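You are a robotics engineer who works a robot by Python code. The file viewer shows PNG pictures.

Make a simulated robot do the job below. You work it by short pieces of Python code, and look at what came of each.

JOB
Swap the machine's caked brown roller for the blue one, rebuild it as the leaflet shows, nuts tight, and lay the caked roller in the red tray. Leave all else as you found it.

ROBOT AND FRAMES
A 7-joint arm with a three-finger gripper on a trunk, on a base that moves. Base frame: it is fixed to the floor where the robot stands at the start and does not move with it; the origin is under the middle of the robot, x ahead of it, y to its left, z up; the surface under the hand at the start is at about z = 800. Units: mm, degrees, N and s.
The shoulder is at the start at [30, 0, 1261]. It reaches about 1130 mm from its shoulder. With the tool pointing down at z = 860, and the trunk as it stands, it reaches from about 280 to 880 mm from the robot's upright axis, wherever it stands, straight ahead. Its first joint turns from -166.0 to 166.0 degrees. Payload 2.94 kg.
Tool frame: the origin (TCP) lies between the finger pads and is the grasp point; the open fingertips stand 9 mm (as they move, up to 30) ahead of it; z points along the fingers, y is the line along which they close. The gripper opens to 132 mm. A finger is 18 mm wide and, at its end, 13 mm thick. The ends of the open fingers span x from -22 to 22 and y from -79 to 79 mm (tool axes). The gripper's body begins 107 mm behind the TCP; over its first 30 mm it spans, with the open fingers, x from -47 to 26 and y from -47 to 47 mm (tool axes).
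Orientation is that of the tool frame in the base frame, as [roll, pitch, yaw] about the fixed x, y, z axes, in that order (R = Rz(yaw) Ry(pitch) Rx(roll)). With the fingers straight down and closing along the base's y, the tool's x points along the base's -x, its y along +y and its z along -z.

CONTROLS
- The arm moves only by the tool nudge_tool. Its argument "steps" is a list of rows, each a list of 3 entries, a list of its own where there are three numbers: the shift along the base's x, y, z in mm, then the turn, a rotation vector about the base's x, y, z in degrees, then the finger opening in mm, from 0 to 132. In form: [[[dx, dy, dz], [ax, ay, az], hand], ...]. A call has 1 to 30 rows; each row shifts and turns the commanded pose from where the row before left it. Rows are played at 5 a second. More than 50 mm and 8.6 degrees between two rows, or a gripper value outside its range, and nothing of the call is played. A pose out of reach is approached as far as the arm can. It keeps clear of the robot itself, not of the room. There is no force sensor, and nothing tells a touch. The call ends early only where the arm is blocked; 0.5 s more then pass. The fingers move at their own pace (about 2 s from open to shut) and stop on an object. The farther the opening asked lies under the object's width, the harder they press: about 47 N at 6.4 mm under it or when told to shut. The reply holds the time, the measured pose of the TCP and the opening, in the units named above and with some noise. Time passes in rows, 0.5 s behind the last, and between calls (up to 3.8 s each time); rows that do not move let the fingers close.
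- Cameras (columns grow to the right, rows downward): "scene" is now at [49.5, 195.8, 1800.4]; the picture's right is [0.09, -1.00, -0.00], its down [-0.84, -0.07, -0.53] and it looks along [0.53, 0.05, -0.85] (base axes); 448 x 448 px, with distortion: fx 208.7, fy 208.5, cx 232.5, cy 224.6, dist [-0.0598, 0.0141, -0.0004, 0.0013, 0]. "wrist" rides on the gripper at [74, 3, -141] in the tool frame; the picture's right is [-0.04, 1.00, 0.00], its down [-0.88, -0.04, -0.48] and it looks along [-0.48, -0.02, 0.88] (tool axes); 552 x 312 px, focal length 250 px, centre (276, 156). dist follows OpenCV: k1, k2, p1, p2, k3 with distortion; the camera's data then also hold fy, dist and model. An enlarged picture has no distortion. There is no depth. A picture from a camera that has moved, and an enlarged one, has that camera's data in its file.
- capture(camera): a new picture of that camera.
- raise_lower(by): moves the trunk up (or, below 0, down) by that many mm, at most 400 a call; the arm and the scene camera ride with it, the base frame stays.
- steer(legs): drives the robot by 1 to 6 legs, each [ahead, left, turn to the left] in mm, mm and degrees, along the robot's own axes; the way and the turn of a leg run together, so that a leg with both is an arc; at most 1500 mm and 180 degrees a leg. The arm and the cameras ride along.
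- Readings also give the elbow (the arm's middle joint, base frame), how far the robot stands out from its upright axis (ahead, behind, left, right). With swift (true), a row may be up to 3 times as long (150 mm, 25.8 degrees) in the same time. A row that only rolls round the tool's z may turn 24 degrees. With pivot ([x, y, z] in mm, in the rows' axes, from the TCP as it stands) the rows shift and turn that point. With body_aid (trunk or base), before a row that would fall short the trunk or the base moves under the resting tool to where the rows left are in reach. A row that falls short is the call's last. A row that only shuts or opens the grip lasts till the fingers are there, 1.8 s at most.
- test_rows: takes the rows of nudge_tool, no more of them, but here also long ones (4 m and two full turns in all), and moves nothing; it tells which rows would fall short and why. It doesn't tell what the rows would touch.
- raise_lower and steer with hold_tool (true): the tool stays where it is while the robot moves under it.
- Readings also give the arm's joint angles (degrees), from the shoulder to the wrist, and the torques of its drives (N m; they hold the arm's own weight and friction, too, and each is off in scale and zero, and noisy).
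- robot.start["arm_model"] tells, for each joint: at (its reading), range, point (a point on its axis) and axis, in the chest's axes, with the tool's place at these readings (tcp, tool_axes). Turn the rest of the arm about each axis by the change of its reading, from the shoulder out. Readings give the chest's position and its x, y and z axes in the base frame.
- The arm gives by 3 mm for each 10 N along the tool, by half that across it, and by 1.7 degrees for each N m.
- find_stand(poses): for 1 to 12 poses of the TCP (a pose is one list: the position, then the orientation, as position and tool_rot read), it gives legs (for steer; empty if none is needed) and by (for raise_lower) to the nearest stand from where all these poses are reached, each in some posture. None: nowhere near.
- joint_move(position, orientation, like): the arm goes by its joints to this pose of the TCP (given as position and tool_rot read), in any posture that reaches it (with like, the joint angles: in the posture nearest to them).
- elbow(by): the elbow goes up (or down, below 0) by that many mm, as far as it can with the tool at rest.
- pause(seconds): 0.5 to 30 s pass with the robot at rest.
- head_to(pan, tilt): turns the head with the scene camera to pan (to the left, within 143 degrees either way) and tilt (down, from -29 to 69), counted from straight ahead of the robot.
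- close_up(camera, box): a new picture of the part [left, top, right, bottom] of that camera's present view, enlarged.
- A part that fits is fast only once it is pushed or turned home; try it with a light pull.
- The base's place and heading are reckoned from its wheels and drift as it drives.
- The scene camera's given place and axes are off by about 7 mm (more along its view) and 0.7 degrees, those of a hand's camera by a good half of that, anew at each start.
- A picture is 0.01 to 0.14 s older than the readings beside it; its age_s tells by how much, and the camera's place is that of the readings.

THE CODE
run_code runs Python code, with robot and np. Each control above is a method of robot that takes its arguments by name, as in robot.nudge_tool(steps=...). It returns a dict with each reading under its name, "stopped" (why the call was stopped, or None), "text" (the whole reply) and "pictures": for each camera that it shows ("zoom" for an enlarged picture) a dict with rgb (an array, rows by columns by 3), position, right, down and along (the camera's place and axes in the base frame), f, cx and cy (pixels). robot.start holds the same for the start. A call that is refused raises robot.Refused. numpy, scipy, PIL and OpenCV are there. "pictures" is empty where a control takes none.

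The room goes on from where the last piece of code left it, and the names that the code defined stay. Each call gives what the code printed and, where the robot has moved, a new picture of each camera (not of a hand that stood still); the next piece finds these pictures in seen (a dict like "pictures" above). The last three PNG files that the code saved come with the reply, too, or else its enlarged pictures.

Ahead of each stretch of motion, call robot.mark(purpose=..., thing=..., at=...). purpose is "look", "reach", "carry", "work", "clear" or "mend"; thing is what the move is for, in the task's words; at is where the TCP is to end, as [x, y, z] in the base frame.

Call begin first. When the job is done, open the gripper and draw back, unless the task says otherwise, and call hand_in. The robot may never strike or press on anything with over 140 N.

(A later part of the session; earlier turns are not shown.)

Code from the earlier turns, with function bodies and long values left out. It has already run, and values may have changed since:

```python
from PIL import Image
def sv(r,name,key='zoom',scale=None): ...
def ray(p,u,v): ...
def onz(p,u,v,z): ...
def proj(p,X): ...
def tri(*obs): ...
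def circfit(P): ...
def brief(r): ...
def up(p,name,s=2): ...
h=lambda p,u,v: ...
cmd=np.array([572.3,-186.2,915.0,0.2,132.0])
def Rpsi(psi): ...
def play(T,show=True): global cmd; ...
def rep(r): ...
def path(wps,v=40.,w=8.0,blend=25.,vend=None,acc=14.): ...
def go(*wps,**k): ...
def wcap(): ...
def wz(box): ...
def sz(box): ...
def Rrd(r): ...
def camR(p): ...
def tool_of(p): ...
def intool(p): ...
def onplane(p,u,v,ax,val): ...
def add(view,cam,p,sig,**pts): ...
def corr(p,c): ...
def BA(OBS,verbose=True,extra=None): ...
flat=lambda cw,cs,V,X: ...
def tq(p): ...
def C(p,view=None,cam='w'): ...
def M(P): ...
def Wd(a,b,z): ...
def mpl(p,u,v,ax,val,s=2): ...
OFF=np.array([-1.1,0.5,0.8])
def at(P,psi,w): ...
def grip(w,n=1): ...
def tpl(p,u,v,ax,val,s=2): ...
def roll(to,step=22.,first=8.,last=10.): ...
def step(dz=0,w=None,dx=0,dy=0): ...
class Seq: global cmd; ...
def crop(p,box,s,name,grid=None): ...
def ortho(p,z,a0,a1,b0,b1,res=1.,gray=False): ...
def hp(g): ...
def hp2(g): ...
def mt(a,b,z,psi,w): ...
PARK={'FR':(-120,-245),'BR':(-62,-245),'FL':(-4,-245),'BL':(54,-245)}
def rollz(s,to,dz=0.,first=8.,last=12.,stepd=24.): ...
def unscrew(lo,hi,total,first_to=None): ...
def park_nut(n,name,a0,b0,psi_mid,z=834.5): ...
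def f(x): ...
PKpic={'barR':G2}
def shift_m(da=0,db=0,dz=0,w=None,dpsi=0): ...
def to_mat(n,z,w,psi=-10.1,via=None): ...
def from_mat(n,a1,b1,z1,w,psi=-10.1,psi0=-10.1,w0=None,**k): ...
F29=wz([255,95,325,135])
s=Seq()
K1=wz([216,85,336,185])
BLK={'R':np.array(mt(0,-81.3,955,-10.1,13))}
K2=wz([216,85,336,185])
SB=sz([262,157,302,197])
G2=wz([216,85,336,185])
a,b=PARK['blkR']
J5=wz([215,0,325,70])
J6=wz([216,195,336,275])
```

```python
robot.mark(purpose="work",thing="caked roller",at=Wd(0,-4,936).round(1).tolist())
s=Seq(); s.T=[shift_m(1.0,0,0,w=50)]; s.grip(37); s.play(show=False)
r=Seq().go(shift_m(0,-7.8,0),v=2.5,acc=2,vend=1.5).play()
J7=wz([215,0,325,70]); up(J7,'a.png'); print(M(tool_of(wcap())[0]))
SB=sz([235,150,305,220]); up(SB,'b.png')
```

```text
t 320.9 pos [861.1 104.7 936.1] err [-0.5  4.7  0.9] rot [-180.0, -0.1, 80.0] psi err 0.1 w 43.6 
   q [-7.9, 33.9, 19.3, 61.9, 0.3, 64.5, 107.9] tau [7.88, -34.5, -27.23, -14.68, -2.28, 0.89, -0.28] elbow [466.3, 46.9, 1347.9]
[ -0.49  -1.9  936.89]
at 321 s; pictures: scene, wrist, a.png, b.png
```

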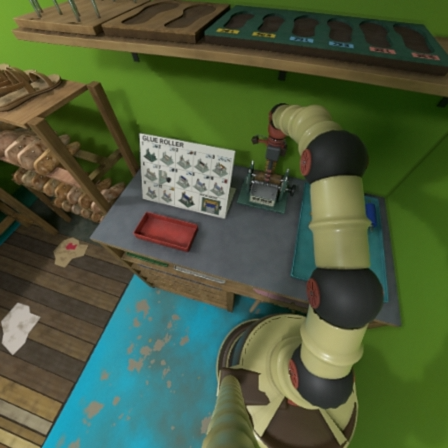

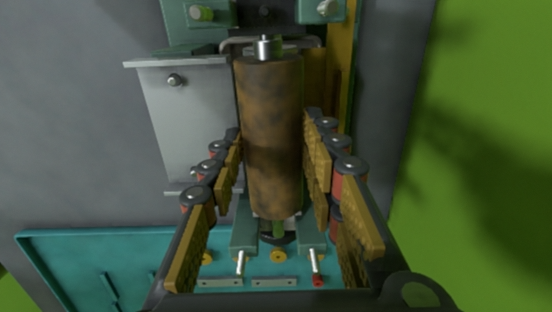

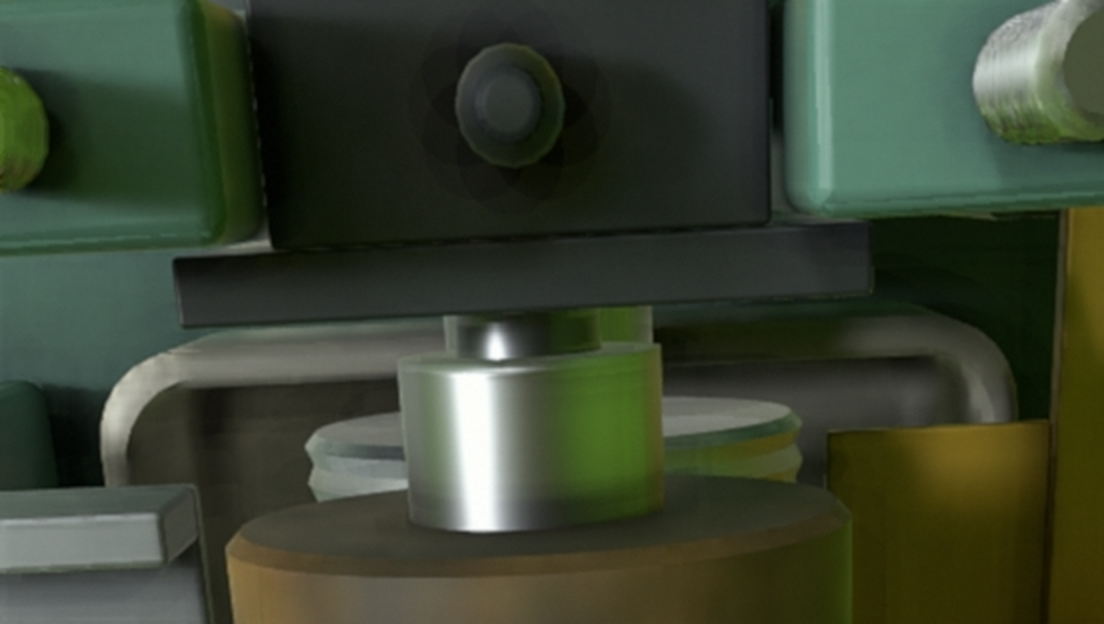

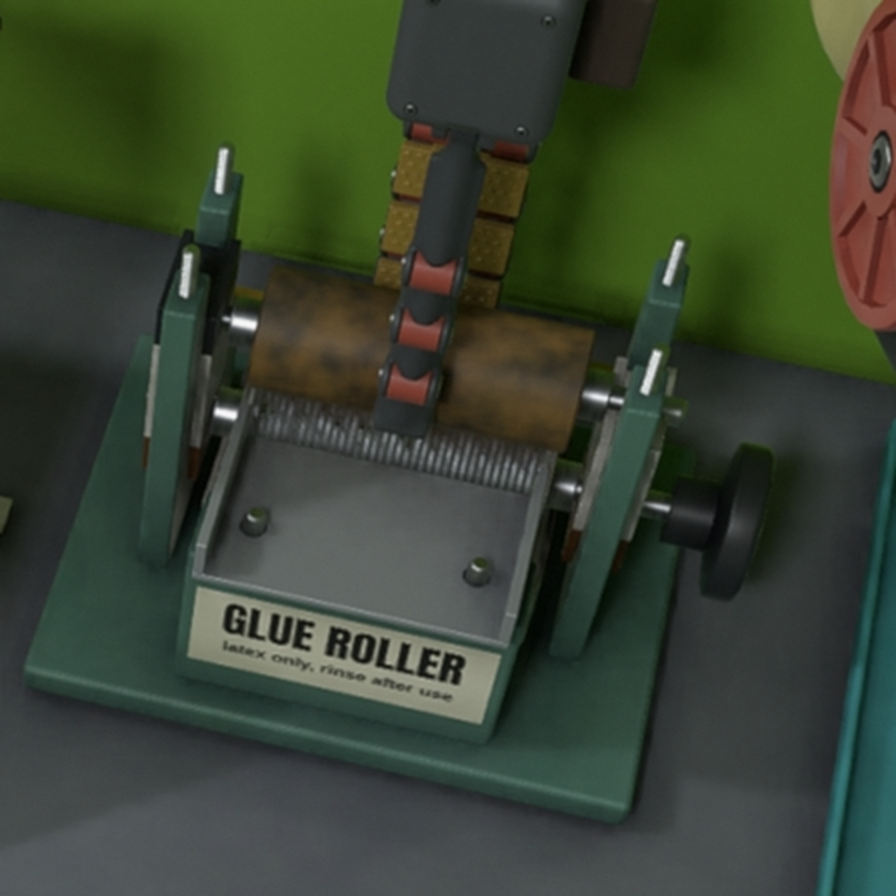

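```python
robot.mark(purpose="clear",thing="caked roller",at=Wd(0,0,1000).round(1).tolist())
Seq().go(shift_m(0,3.8,0),v=3,acc=3,vend=3).grip(58).play(show=False)
robot.mark(purpose="reach",thing="left black block",at=Wd(0,81.2,956).round(1).tolist())
r=go(mt(0,-2,990,-100.1,58),mt(0,28,1010,-45,35),mt(0,80.5,1010,-10.1,24.5),mt(0,80.5,968,-10.1,24.5),blend=[20,25,8],vend=3,acc=9)
F1=wz([216,85,336,185]); up(F1,'a.png'); Fw=wcap(); print(M(tool_of(Fw)[0]))
L1=wz([222,100,312,150]); up(L1,'b.png')
SB=sz([243,168,259,184]); up(SB,'c.png')
```

```text
t 326.5 pos [875.4 187.  968.8] err [-1.   0.9  1.6] rot [-179.8, 0.1, 169.9] psi err 0.0 w 25.1 
   q [-14.1, 39.1, 14.9, 54.4, -0.2, 71.3, 24.4] tau [0.91, -36.95, -27.98, -15.66, -0.22, 0.16, -0.22] elbow [475.6, 86.4, 1333.6]
[  0.51  80.5  968.3 ]
at 327 s; pictures: scene, wrist, a.png, b.png, c.png
```

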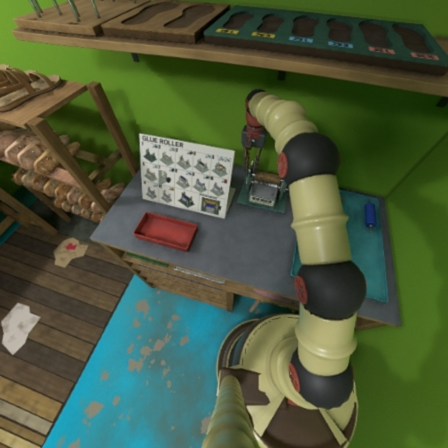

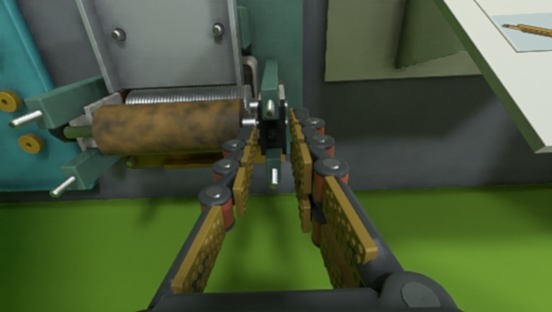

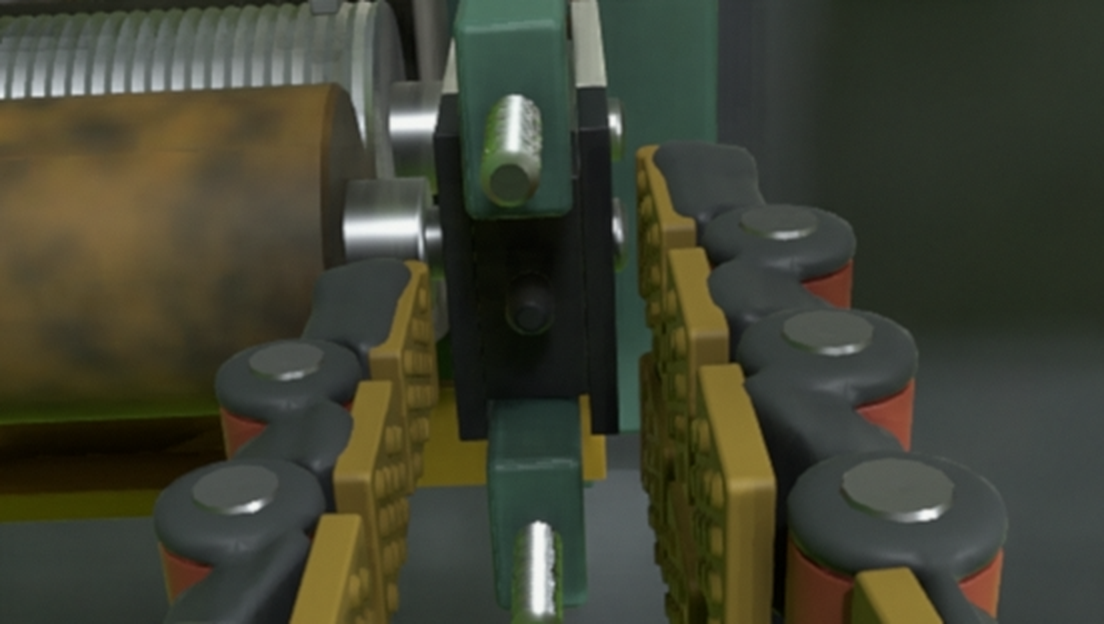

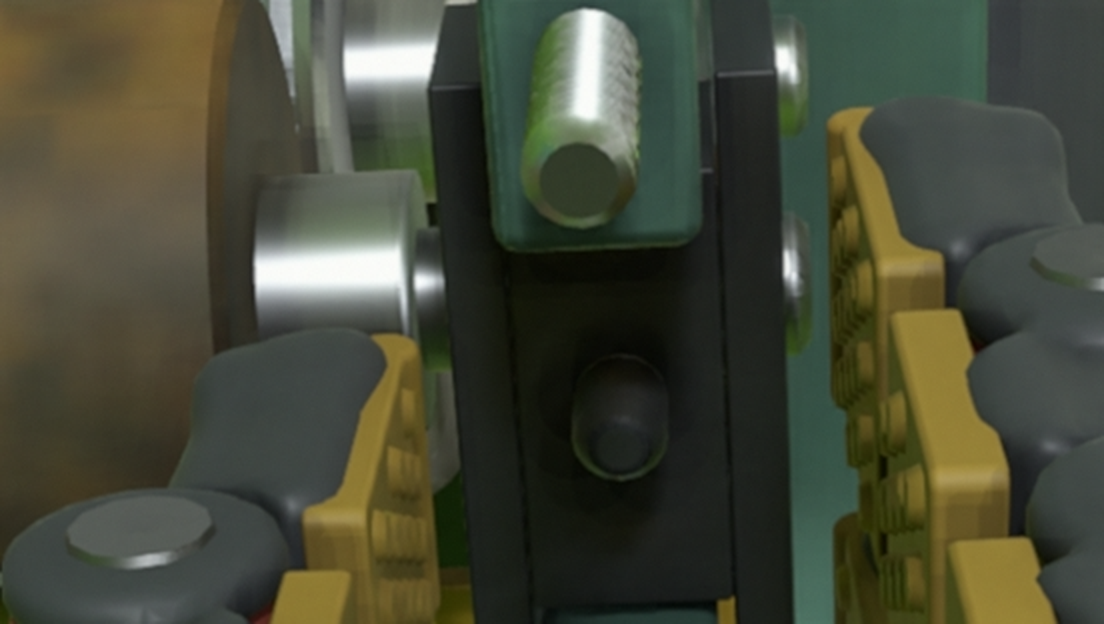

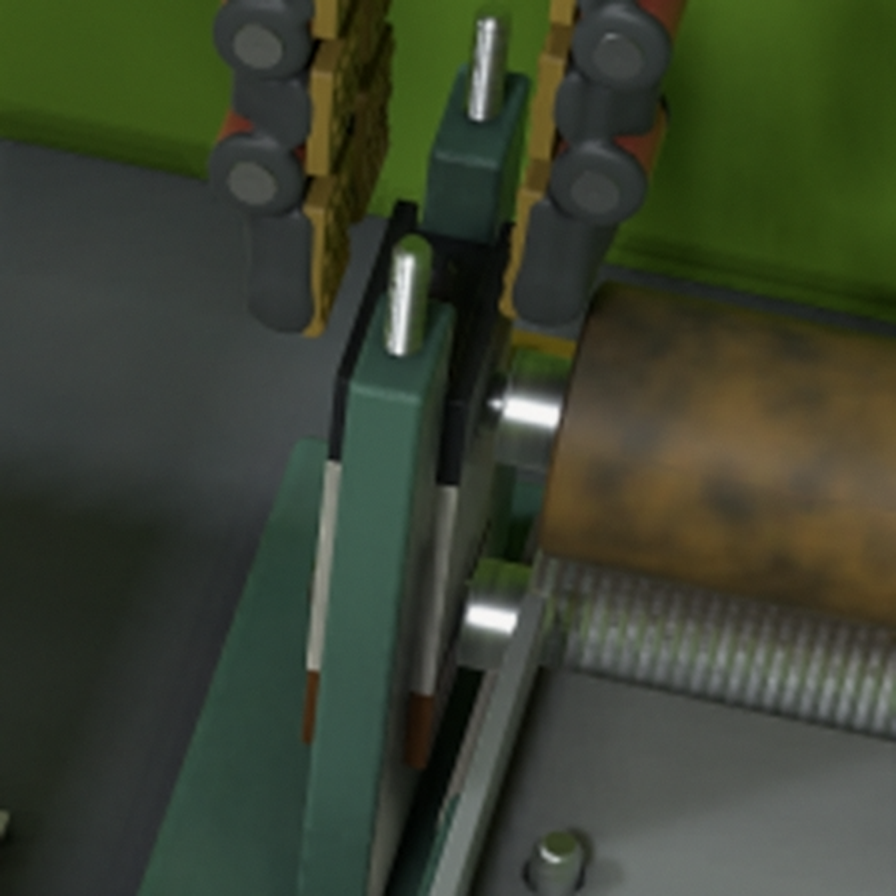

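```python
bi=tpl(L1,449,345,2,39.2);pad=tpl(L1,420,345,2,32);ro=tpl(L1,223,300,2,36.5)
print('block inner',bi,tpl(L1,431,88,2,39.2),'outer',tpl(L1,777,71,2,39.2),'pad',pad,tpl(L1,440,600,2,32),'roller face',ro,'fingers',tpl(L1,828,120,2,32))
cl=bi[1]-pad[1];print('clearance',cl,'gap',bi[1]-ro[1])
r=Seq().go(shift_m(0,cl-0.6,-4),shift_m(0,cl-0.6,-13),blend=1,v=3,acc=2,vend=1.5).play()
L2=wz([222,100,312,150]); up(L2,'a.png'); print(M(tool_of(wcap())[0]))
SB=sz([243,168,259,184]); up(SB,'b.png')
```

```text
block inner [  4.98 -11.55  39.2 ] [ 21.82 -11.35  39.2 ] outer [21.92  9.75 39.2 ] pad [  8.  -12.7  32. ] [ -9.5  -12.85  32.  ] roller face [  9.73 -25.11  36.5 ] fingers [21.09 12.46 32.  ]
clearance 1.1457971571476193 gap 13.558876164325032
t 328.1 pos [876.4 186.2 955.9] err [-0.1 -0.4  1.7] rot [-179.8, 0.2, 169.9] psi err 0.0 w 25.1 
   q [-14.2, 39.3, 15.5, 54.8, -0.2, 70.0, 24.5] tau [1.13, -34.89, -27.13, -15.28, -0.35, 0.24, -0.2] elbow [476.9, 84.2, 1330.9]
[ -0.05  81.64 954.76]
at 328 s; pictures: scene, wrist, a.png, b.png
```

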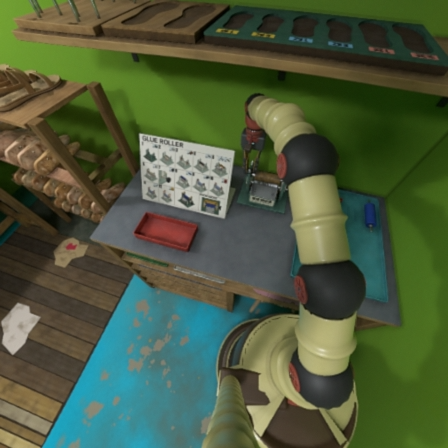

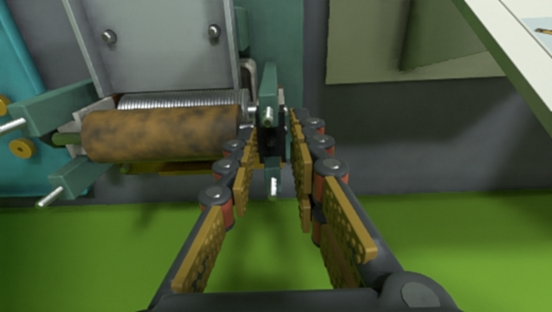

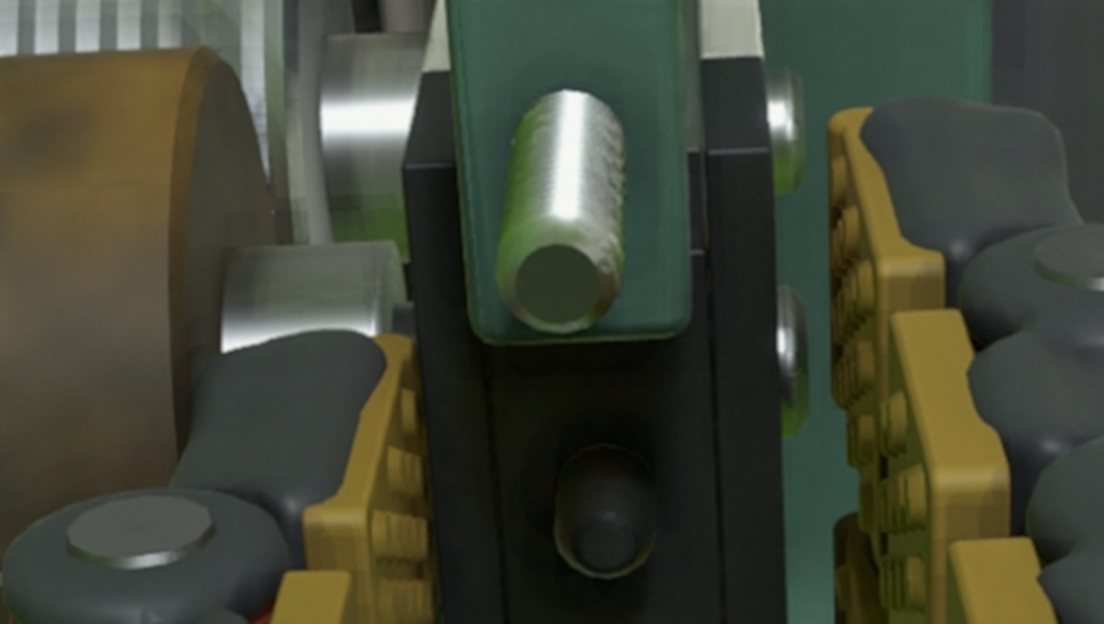

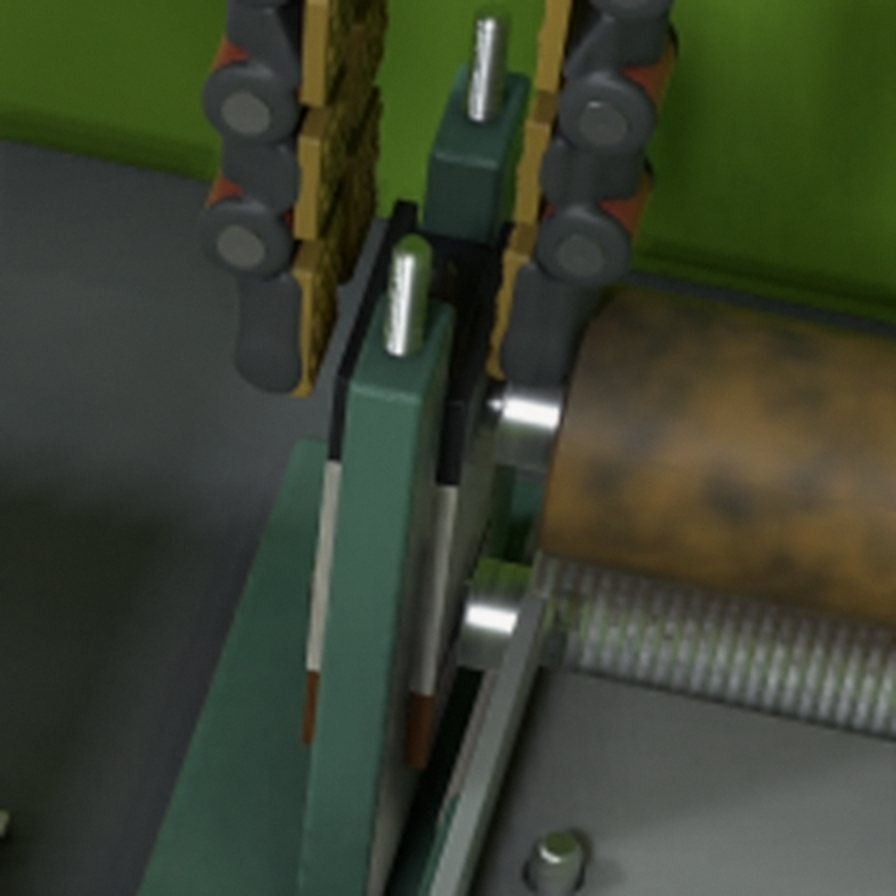

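```python
robot.mark(purpose="carry",thing="left black block",at=Wd(*PARK['blkL'],844).round(1).tolist())
s=Seq(); s.T=[shift_m(0,-1.0,0,w=20)]; s.grip(13); s.play()
K1L=wz([216,85,336,185]); up(K1L,'a.png'); print(M(tool_of(wcap())[0]))
r=Seq().go(shift_m(0,-0.4,3),shift_m(0,-0.4,40),blend=2,v=7,acc=2.5,vend=5).play()
BLK['L']=shift_m(0,0,-40)
K2L=wz([216,85,336,185]); up(K2L,'b.png'); print(M(tool_of(wcap())[0]),M(cmd[:3]+OFF))
```

```text
t 329.6 pos [875.1 186.  956.9] err [-1.2  0.4  2.7] rot [-179.9, -0.3, 169.9] psi err 0.0 w 21.0 
   q [-14.0, 39.6, 15.3, 54.5, 0.0, 70.5, 24.3] tau [0.9, -37.54, -28.16, -15.83, -0.04, -0.01, -0.19] elbow [479.7, 84.3, 1328.1]
[  0.1   81.45 955.57]
t 331.8 pos [875.2 185.2 996.9] err [-1.1 -0.   2.7] rot [-179.9, -0.2, 169.8] psi err -0.1 w 21.0 
   q [-14.0, 38.9, 13.3, 53.1, 0.0, 74.5, 24.3] tau [0.88, -36.57, -27.58, -15.71, -0.21, 0.22, -0.24] elbow [472.8, 83.4, 1340.6]
[  0.1   79.89 995.92] [  0.    79.65 995.  ]
at 332 s; pictures: scene, wrist, a.png, b.png
```

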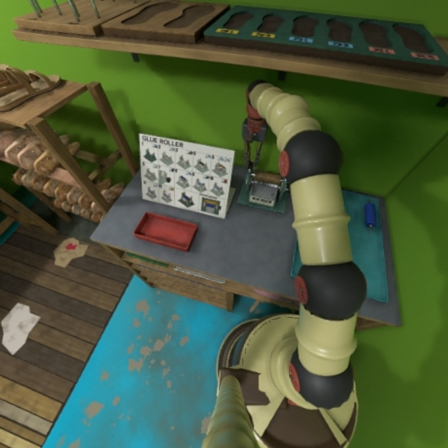

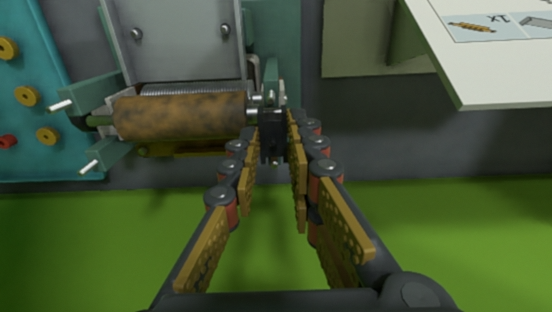

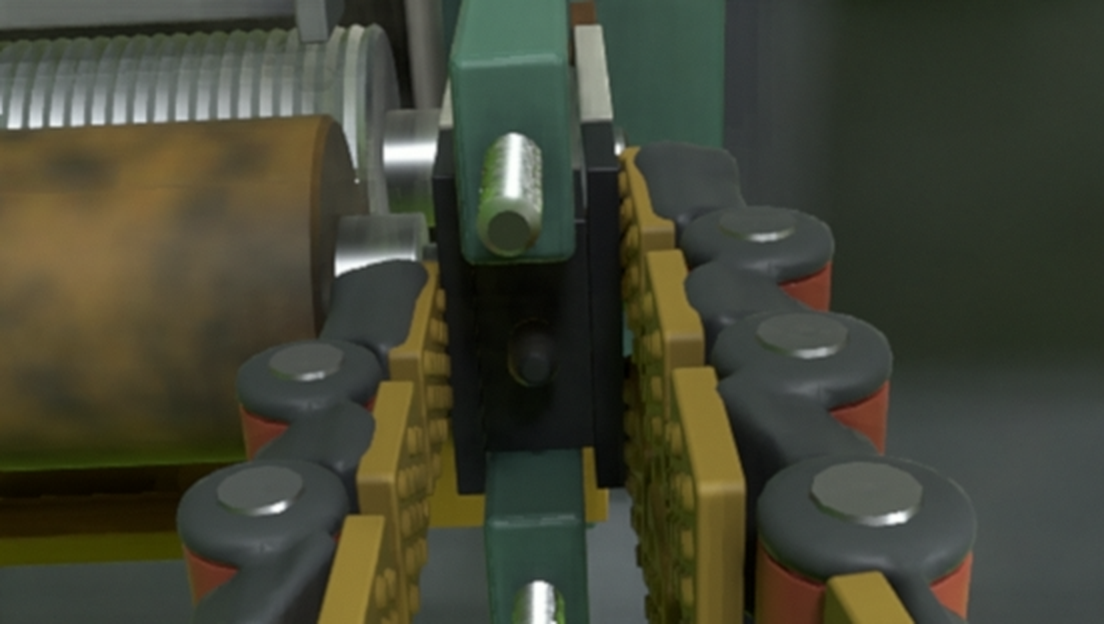

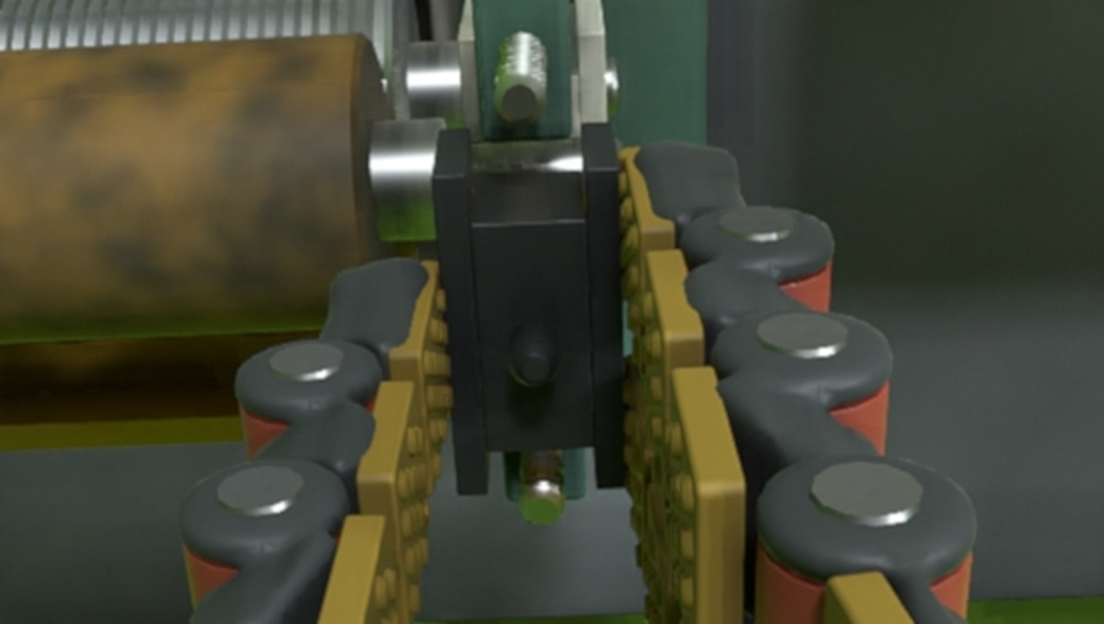

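```python
to_mat('blkL',843.8,13)
robot.mark(purpose="clear",thing="left black block",at=Wd(*PARK['blkL'],900).round(1).tolist())
grip(33)
G2=wz([216,85,336,185]); up(G2,'a.png'); PKpic['blkL']=G2
BRw=wcap()
robot.mark(purpose="reach",thing="caked roller",at=Wd(0,-2,936).round(1).tolist())
a,b=PARK['blkL']
r=go(mt(a,b,900,-10.1,33),mt(-20,-215,1020,-45,50),mt(0.3,-2,1022,-100.1,60),mt(0.3,-2,936,-100.1,60),blend=[40,60,35],vend=3,acc=9)
J8=wz([215,0,325,70]); up(J8,'b.png'); print(M(tool_of(wcap())[0]))
ST=sz([125,195,210,265]); up(ST,'c.png')
```

```text
t 337.5 pos [ 761.7 -251.3  846.5] err [-0.9  2.   3.5] rot [180.0, -0.2, 169.8] psi err -0.1 w 21.0 
   q [22.2, 29.3, 27.1, 72.5, 0.0, 51.0, -12.0] tau [0.86, -32.79, -26.46, -13.97, -0.25, 0.22, -0.25] elbow [434.2, -118.9, 1344.6]
at [ -34.95 -370.36  844.48]
t 338.4 pos [ 761.7 -251.3  846.6] err [-0.9  2.   3.6] rot [180.0, -0.3, 169.9] psi err 0.0 w 33.4 
   q [22.3, 29.4, 27.0, 72.4, 0.0, 51.1, -12.0] tau [1.2, -32.15, -26.25, -14.24, -0.22, 0.27, -0.25] elbow [432.6, -123.5, 1342.9]
t 343.7 pos [861.9 103.8 938. ] err [-0.3 -1.   2.8] rot [-179.9, 0.1, 79.9] psi err 0.0 w 60.2 
   q [-8.1, 34.3, 19.0, 61.5, 0.0, 65.0, 108.3] tau [0.86, -35.01, -27.61, -15.51, -0.24, 0.15, -0.23] elbow [466.2, 46.3, 1346.7]
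[  0.84  -2.22 938.07]
at 344 s; pictures: scene, wrist, a.png, b.png, c.png
```

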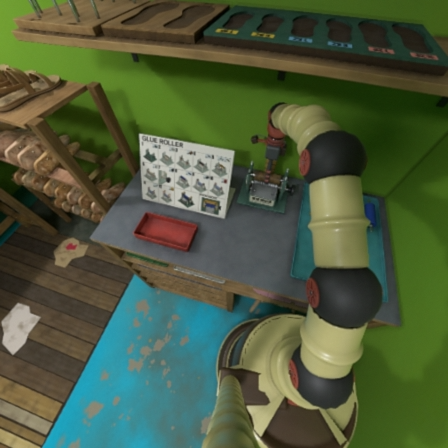

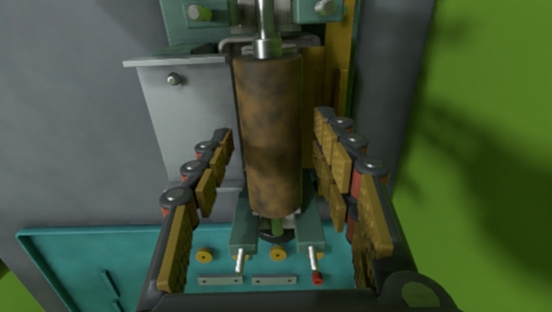

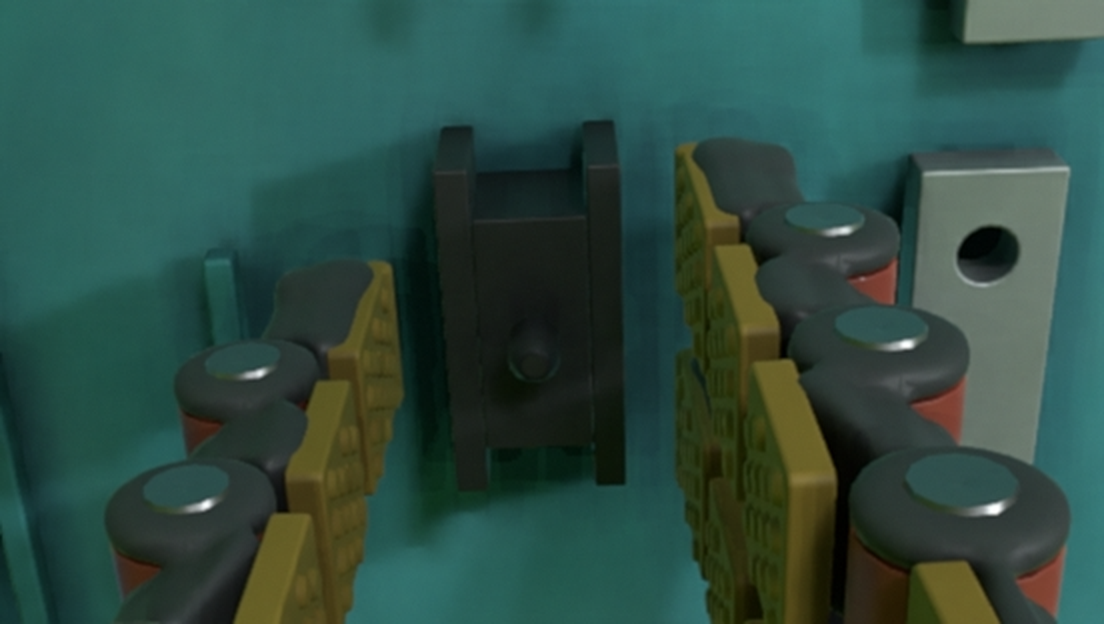

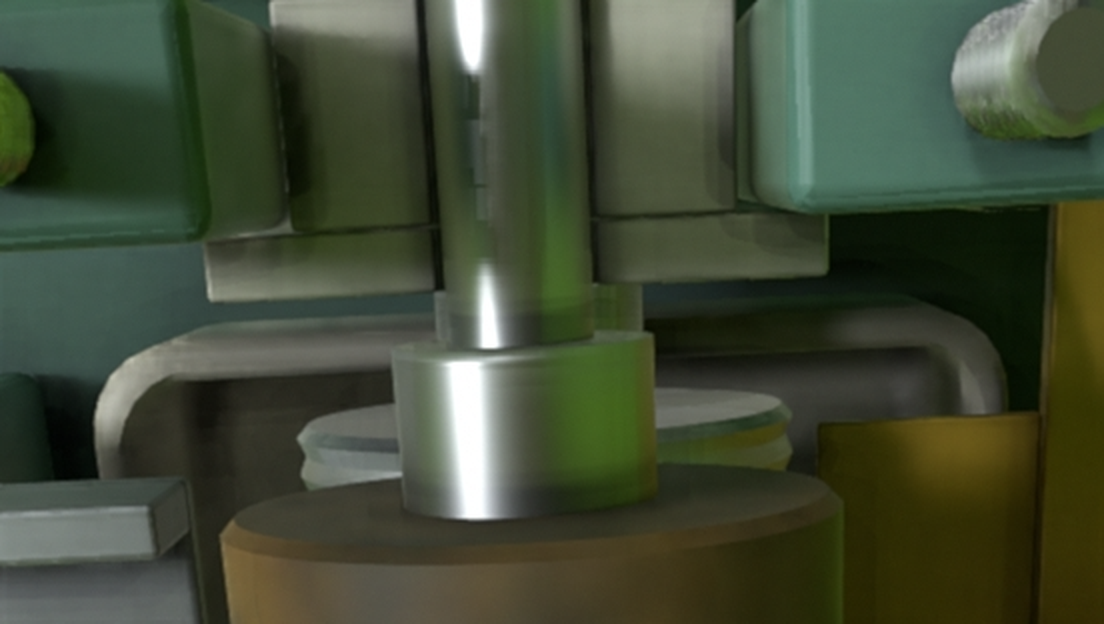

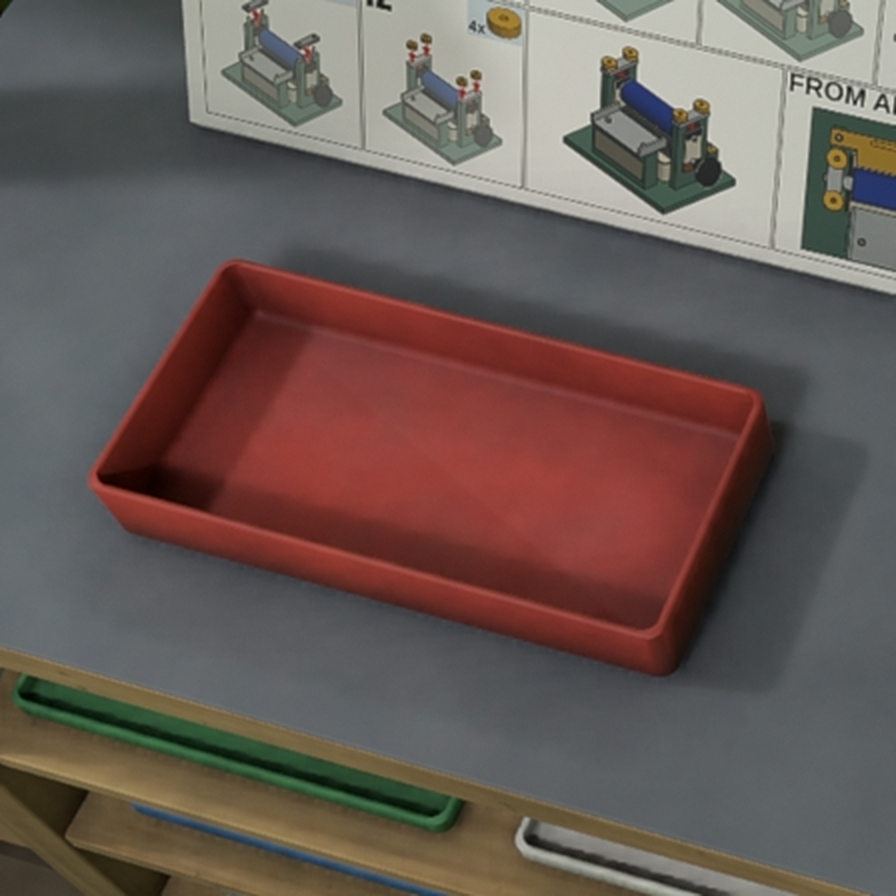

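```python
q=C(ST,None,'s')
b1=mpl(q,128,530,2,799);b2=mpl(q,674,678,2,799);print('bottom front',b1,b2)
print('rim height',mpl(q,660,640,0,b2[0]),mpl(q,90,483,0,b1[0]))
zr=mpl(q,660,640,0,b2[0])[2]
Pc=np.array([mpl(q,u,v,2,zr) for u,v in [(88,484),(229,256),(763,390),(660,641)]]);print(Pc,Pc.mean(0))
print('floor back edge',mpl(q,258,315,2,802),mpl(q,735,437,2,802))
print('leaflet foot',mpl(q,190,122,2,799),mpl(q,880,291,2,799))
d=Pc[0]-Pc[3];print('tray dir',np.degrees(np.arctan2(d[1],d[0])))
TR=Pc.mean(0)
robot.mark(purpose="carry",thing="caked roller",at=Wd(TR[0],TR[1],852).round(1).tolist())
s=Seq(); s.T=[shift_m(-0.5,0,-1.5,w=50)]; s.grip(37); s.play()
print(M(tool_of(wcap())[0]))
r=Seq().go(shift_m(0,0.8,8),shift_m(0,1.0,80),blend=3,v=14,acc=3,vend=8).play()
J9=wcap(); up(J9,'a.png')
SB=sz([235,135,305,205]); up(SB,'b.png')
```

```text
bottom front [-406.7   486.38  799.  ] [-405.73  239.43  799.  ]
rim height [-405.73  238.68  835.13] [-406.7   486.25  839.18]
[[-405.75  489.54  835.13]
 [-286.86  490.34  835.13]
 [-286.21  241.87  835.13]
 [-406.13  238.51  835.13]] [-346.24  365.07  835.13]
floor back edge [-294.24  484.7   802.  ] [-293.89  256.64  802.  ]
leaflet foot [-201.77  571.04  799.  ] [-201.88  223.11  799.  ]
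tray dir 89.91403079880186
t 345.2 pos [861.2 104.6 935.9] err [-0.5 -0.3  2.2] rot [179.9, 0.3, 79.9] psi err 0.0 w 43.6 
   q [-8.2, 34.3, 19.2, 61.6, -0.2, 64.5, 108.4] tau [1.55, -34.95, -28.05, -16.04, -0.48, -0.32, -0.22] elbow [467.7, 47.9, 1346.5]
[  1.68  -1.56 934.55]
t 347.3 pos [ 861.1  107.8 1015.7] err [-0.8  1.9  2. ] rot [179.8, 0.2, 79.9] psi err 0.0 w 43.2 
   q [-8.3, 32.4, 15.4, 59.2, -0.1, 72.5, 108.5] tau [1.25, -36.69, -29.84, -17.5, -0.26, 0.17, -0.27] elbow [449.7, 43.0, 1368.9]
at 347 s; pictures: scene, wrist, a.png, b.png
```

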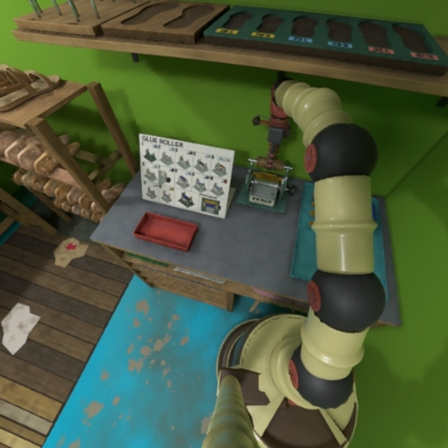

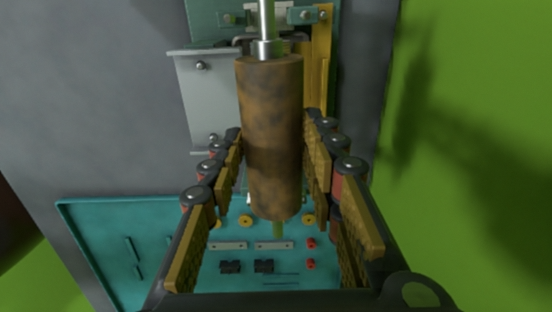

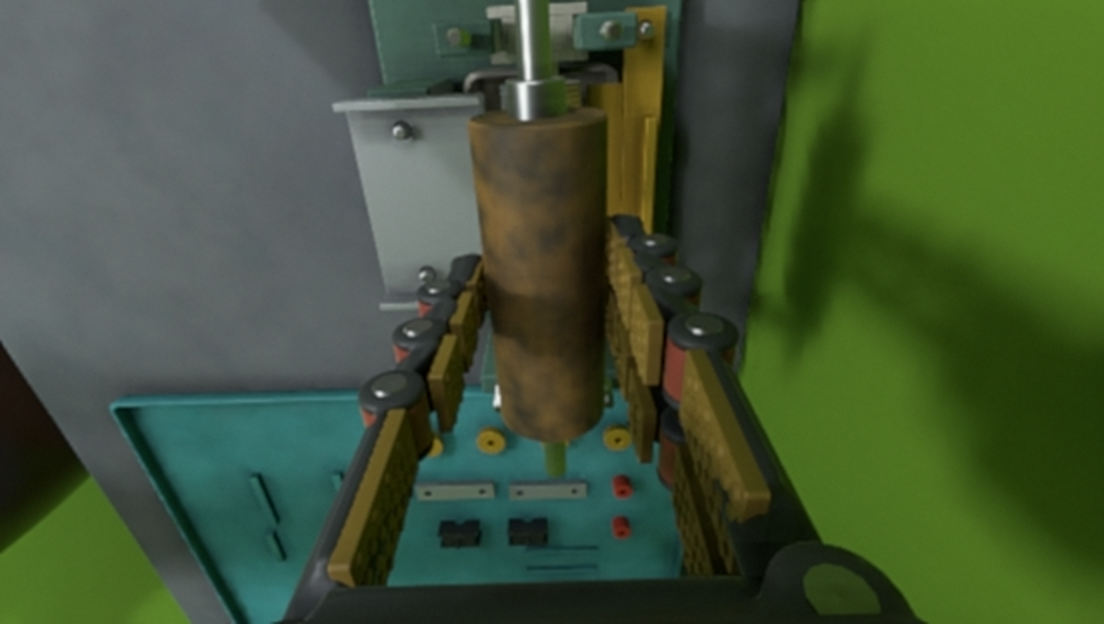

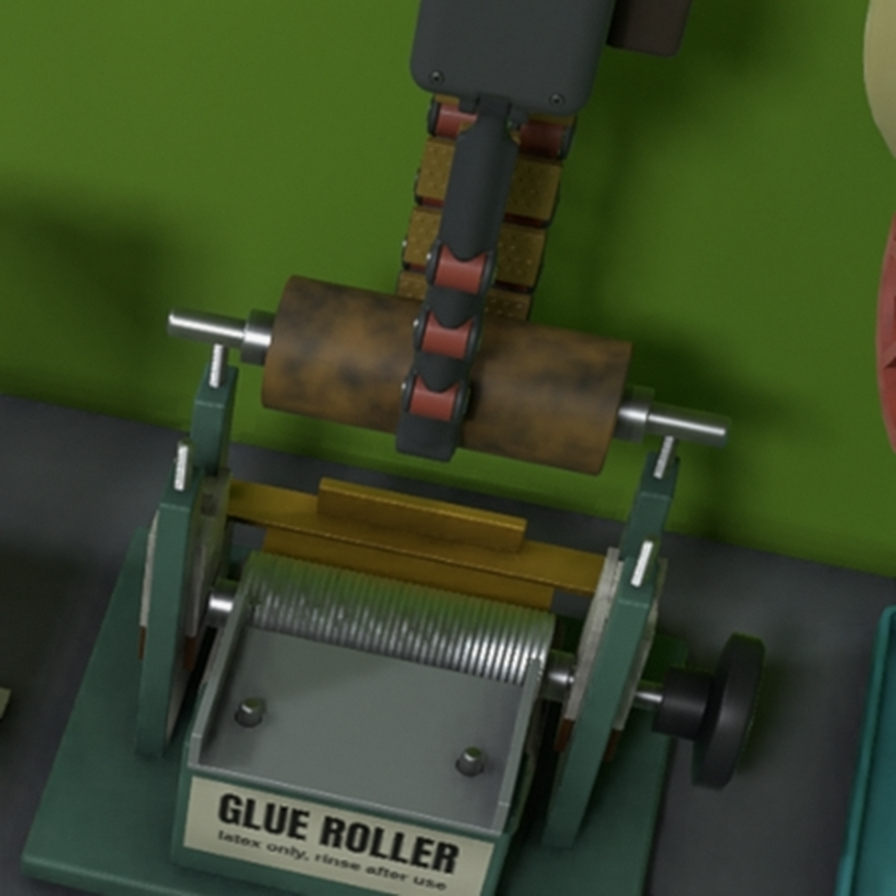

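```python
T=path([mt(-250,10,1015,-100.1,37),mt(TR[0],TR[1],960,-100.1,37),mt(TR[0],TR[1],858,-100.1,37)],blend=[90,50],v=38,acc=8,vend=5)
rows=[];c=cmd.copy()
for t in T: d=t-c;rows.append([d[:3].tolist(),[0,0,float(d[3])],37]);c=t
print(len(rows),robot.test_rows(steps=rows[:30])['text'])
print(np.array([M(t[:3]) for t in T]).round(0))
r=play(T)
Tw=wcap(); up(Tw,'a.png')
ST2=sz([125,185,215,275]); up(ST2,'b.png')
```

```text
23 every row is in reach
[[  -5.   -1. 1014.]
 [ -19.   -0. 1014.]
 [ -41.    1. 1014.]
 [ -70.    2. 1014.]
 [-107.    3. 1014.]
 [-143.    5. 1014.]
 [-180.    8. 1014.]
 [-214.   19. 1012.]
 [-243.   41. 1009.]
 [-263.   71. 1005.]
 [-275.  105.  999.]
 [-284.  140.  994.]
 [-294.  175.  989.]
 [-303.  210.  983.]
 [-313.  245.  978.]
 [-322.  280.  972.]
 [-332.  315.  967.]
 [-340.  348.  953.]
 [-345.  364.  923.]
 [-345.  365.  895.]
 [-345.  365.  875.]
 [-345.  365.  862.]
 [-345.  365.  857.]]
t 352.2 pos [585.7 526.7 858.6] err [ 0.3 -0.2  1.4] rot [-179.8, -0.2, 79.8] psi err -0.1 w 43.2 
   q [-49.7, 30.7, 25.6, 69.9, 0.2, 53.3, 149.8] tau [0.34, -36.98, -29.28, -15.78, -0.35, 0.13, -0.23] elbow [350.8, 244.9, 1342.0]
at 352 s; pictures: scene, wrist, a.png, b.png
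```

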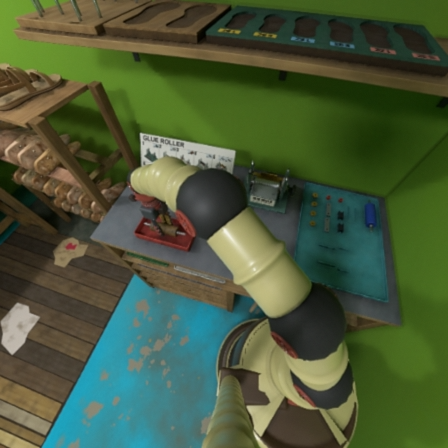

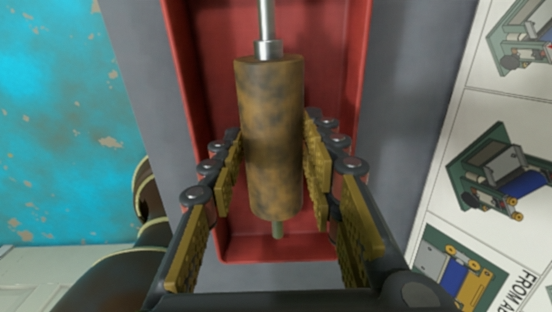

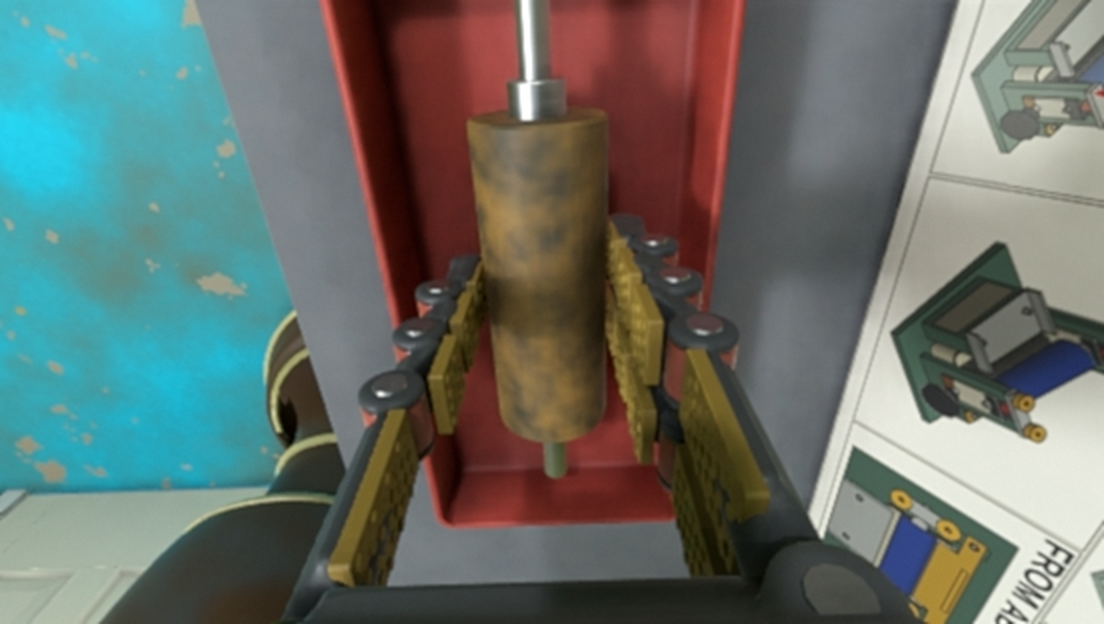

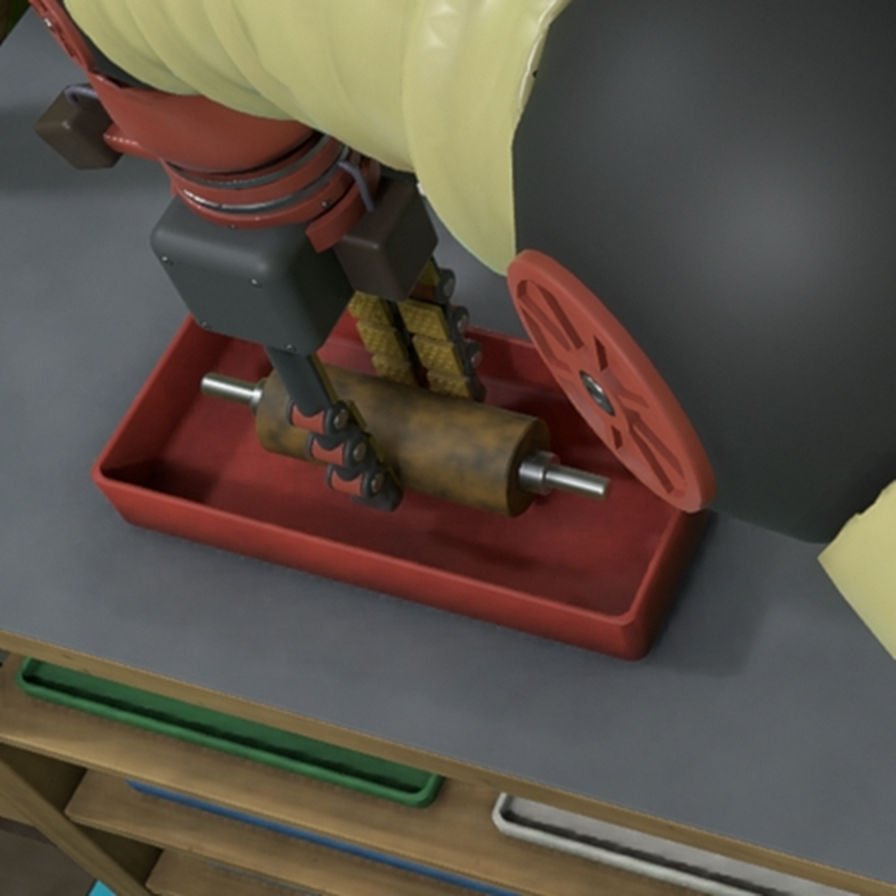

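```python
LF=wz([410,110,552,312]); Image.fromarray(LF['rgb']).rotate(105,expand=True,resample=Image.BICUBIC).resize((900,1300),Image.LANCZOS).save('a.png')
r=Seq().go(shift_m(0,0,-11.5),v=4,acc=3,vend=2).play()
```

```text
t 353.3 pos [586.1 526.8 847.4] err [ 0.7 -0.1  1.7] rot [-179.8, -0.1, 79.8] psi err -0.1 w 43.2 
   q [-49.6, 31.6, 26.0, 69.6, 0.2, 52.4, 149.7] tau [0.8, -36.16, -28.8, -15.54, -0.28, 0.08, -0.23] elbow [350.0, 250.3, 1338.7]
at 353 s; pictures: scene, wrist, a.png
```

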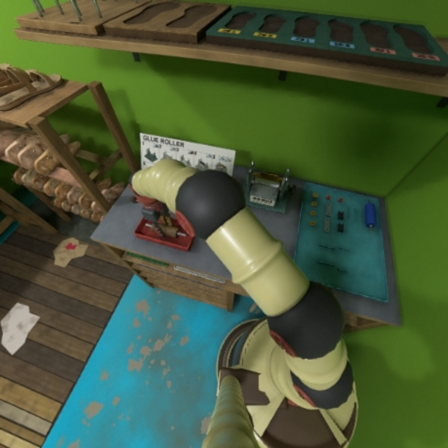

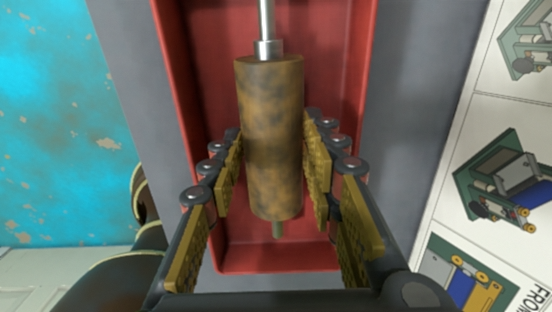

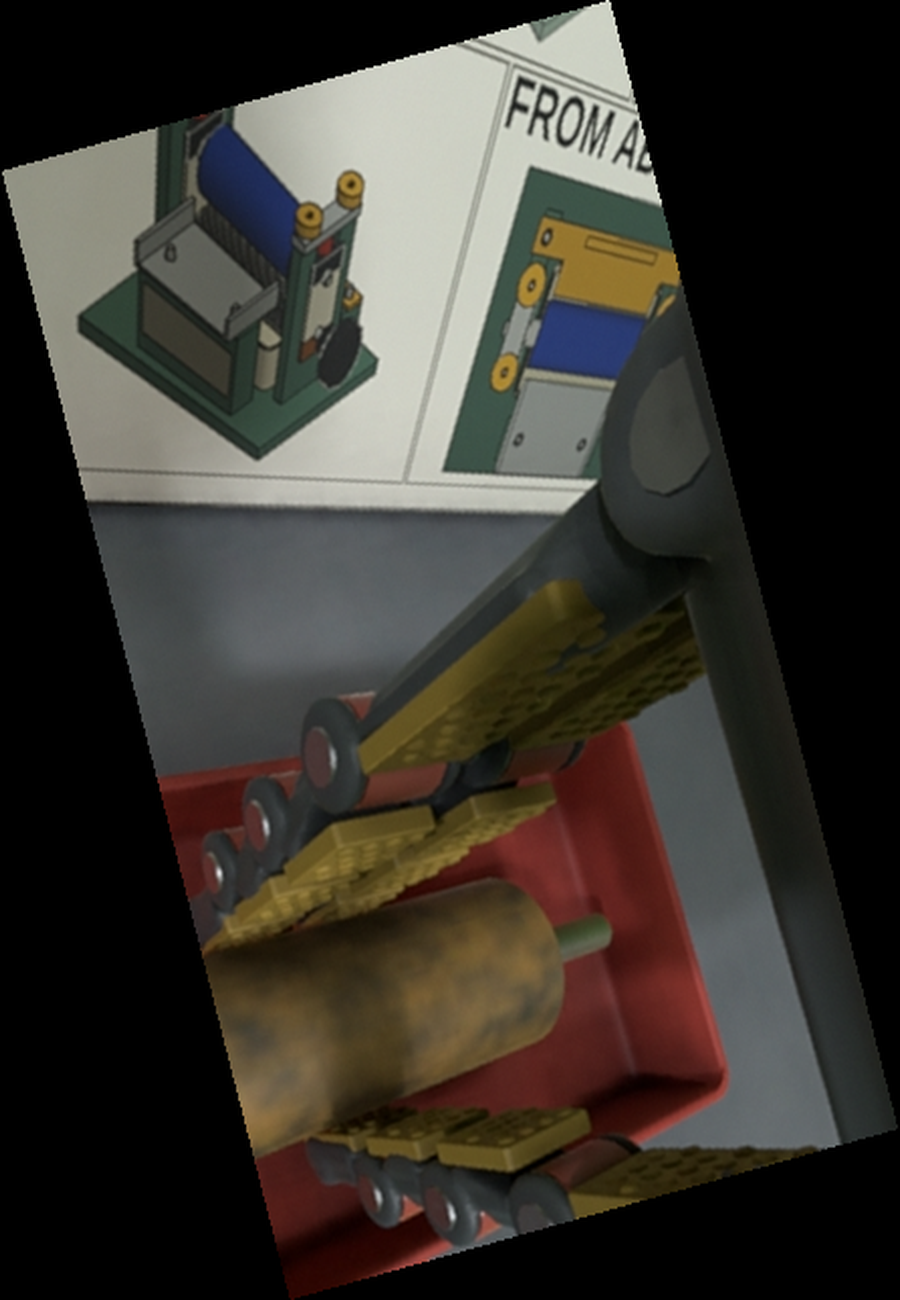

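```python
r=Seq().step(dz=-1.5).play()
robot.mark(purpose="clear",thing="caked roller",at=Wd(TR[0],TR[1],940).round(1).tolist())
grip(56)
Tw=wcap(); up(Tw,'a.png')
SR=sz([345,190,395,240]); up(SR,'b.png')
robot.mark(purpose="reach",thing="blue roller",at=Wd(-3,-501,848).round(1).tolist())
r=go(mt(TR[0],TR[1],950,-100.1,56),mt(-260,-100,965,-50,62),mt(-3,-501,950,-10.1,62),mt(-3,-501,892,-10.1,62),blend=[45,200,40],v=45,acc=10,vend=4)
Bw=wcap(); up(Bw,'c.png'); print(M(tool_of(Bw)[0]))
```

```text
t 353.6 pos [585.6 527.3 847.1] err [0.2 0.4 2.9] rot [180.0, 0.1, 80.1] psi err 0.2 w 43.2 
   q [-49.8, 31.7, 25.9, 69.4, -0.1, 52.6, 149.9] tau [0.05, -34.58, -28.0, -15.04, 0.09, 0.12, -0.13] elbow [350.3, 255.1, 1338.0]
t 354.7 pos [585.3 528.1 845. ] err [-0.1  1.2  0.8] rot [180.0, 0.2, 80.2] psi err 0.3 w 55.6 
   q [-49.8, 32.0, 25.8, 69.3, -0.1, 52.7, 149.9] tau [0.92, -33.05, -26.79, -14.67, -0.28, 0.27, -0.22] elbow [348.8, 251.3, 1335.1]
t 361.5 pos [ 771.6 -385.1  893.8] err [0.1 0.8 2.6] rot [179.8, -0.1, 169.9] psi err 0.0 w 60.9 
   q [31.6, 37.9, 20.0, 59.8, 0.2, 62.1, -21.5] tau [0.9, -35.96, -27.33, -15.11, -0.26, 0.24, -0.22] elbow [435.9, -179.6, 1324.4]
[  -3.04 -499.23  893.3 ]
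at 362 s; pictures: scene, wrist, a.png, b.png, c.png
```

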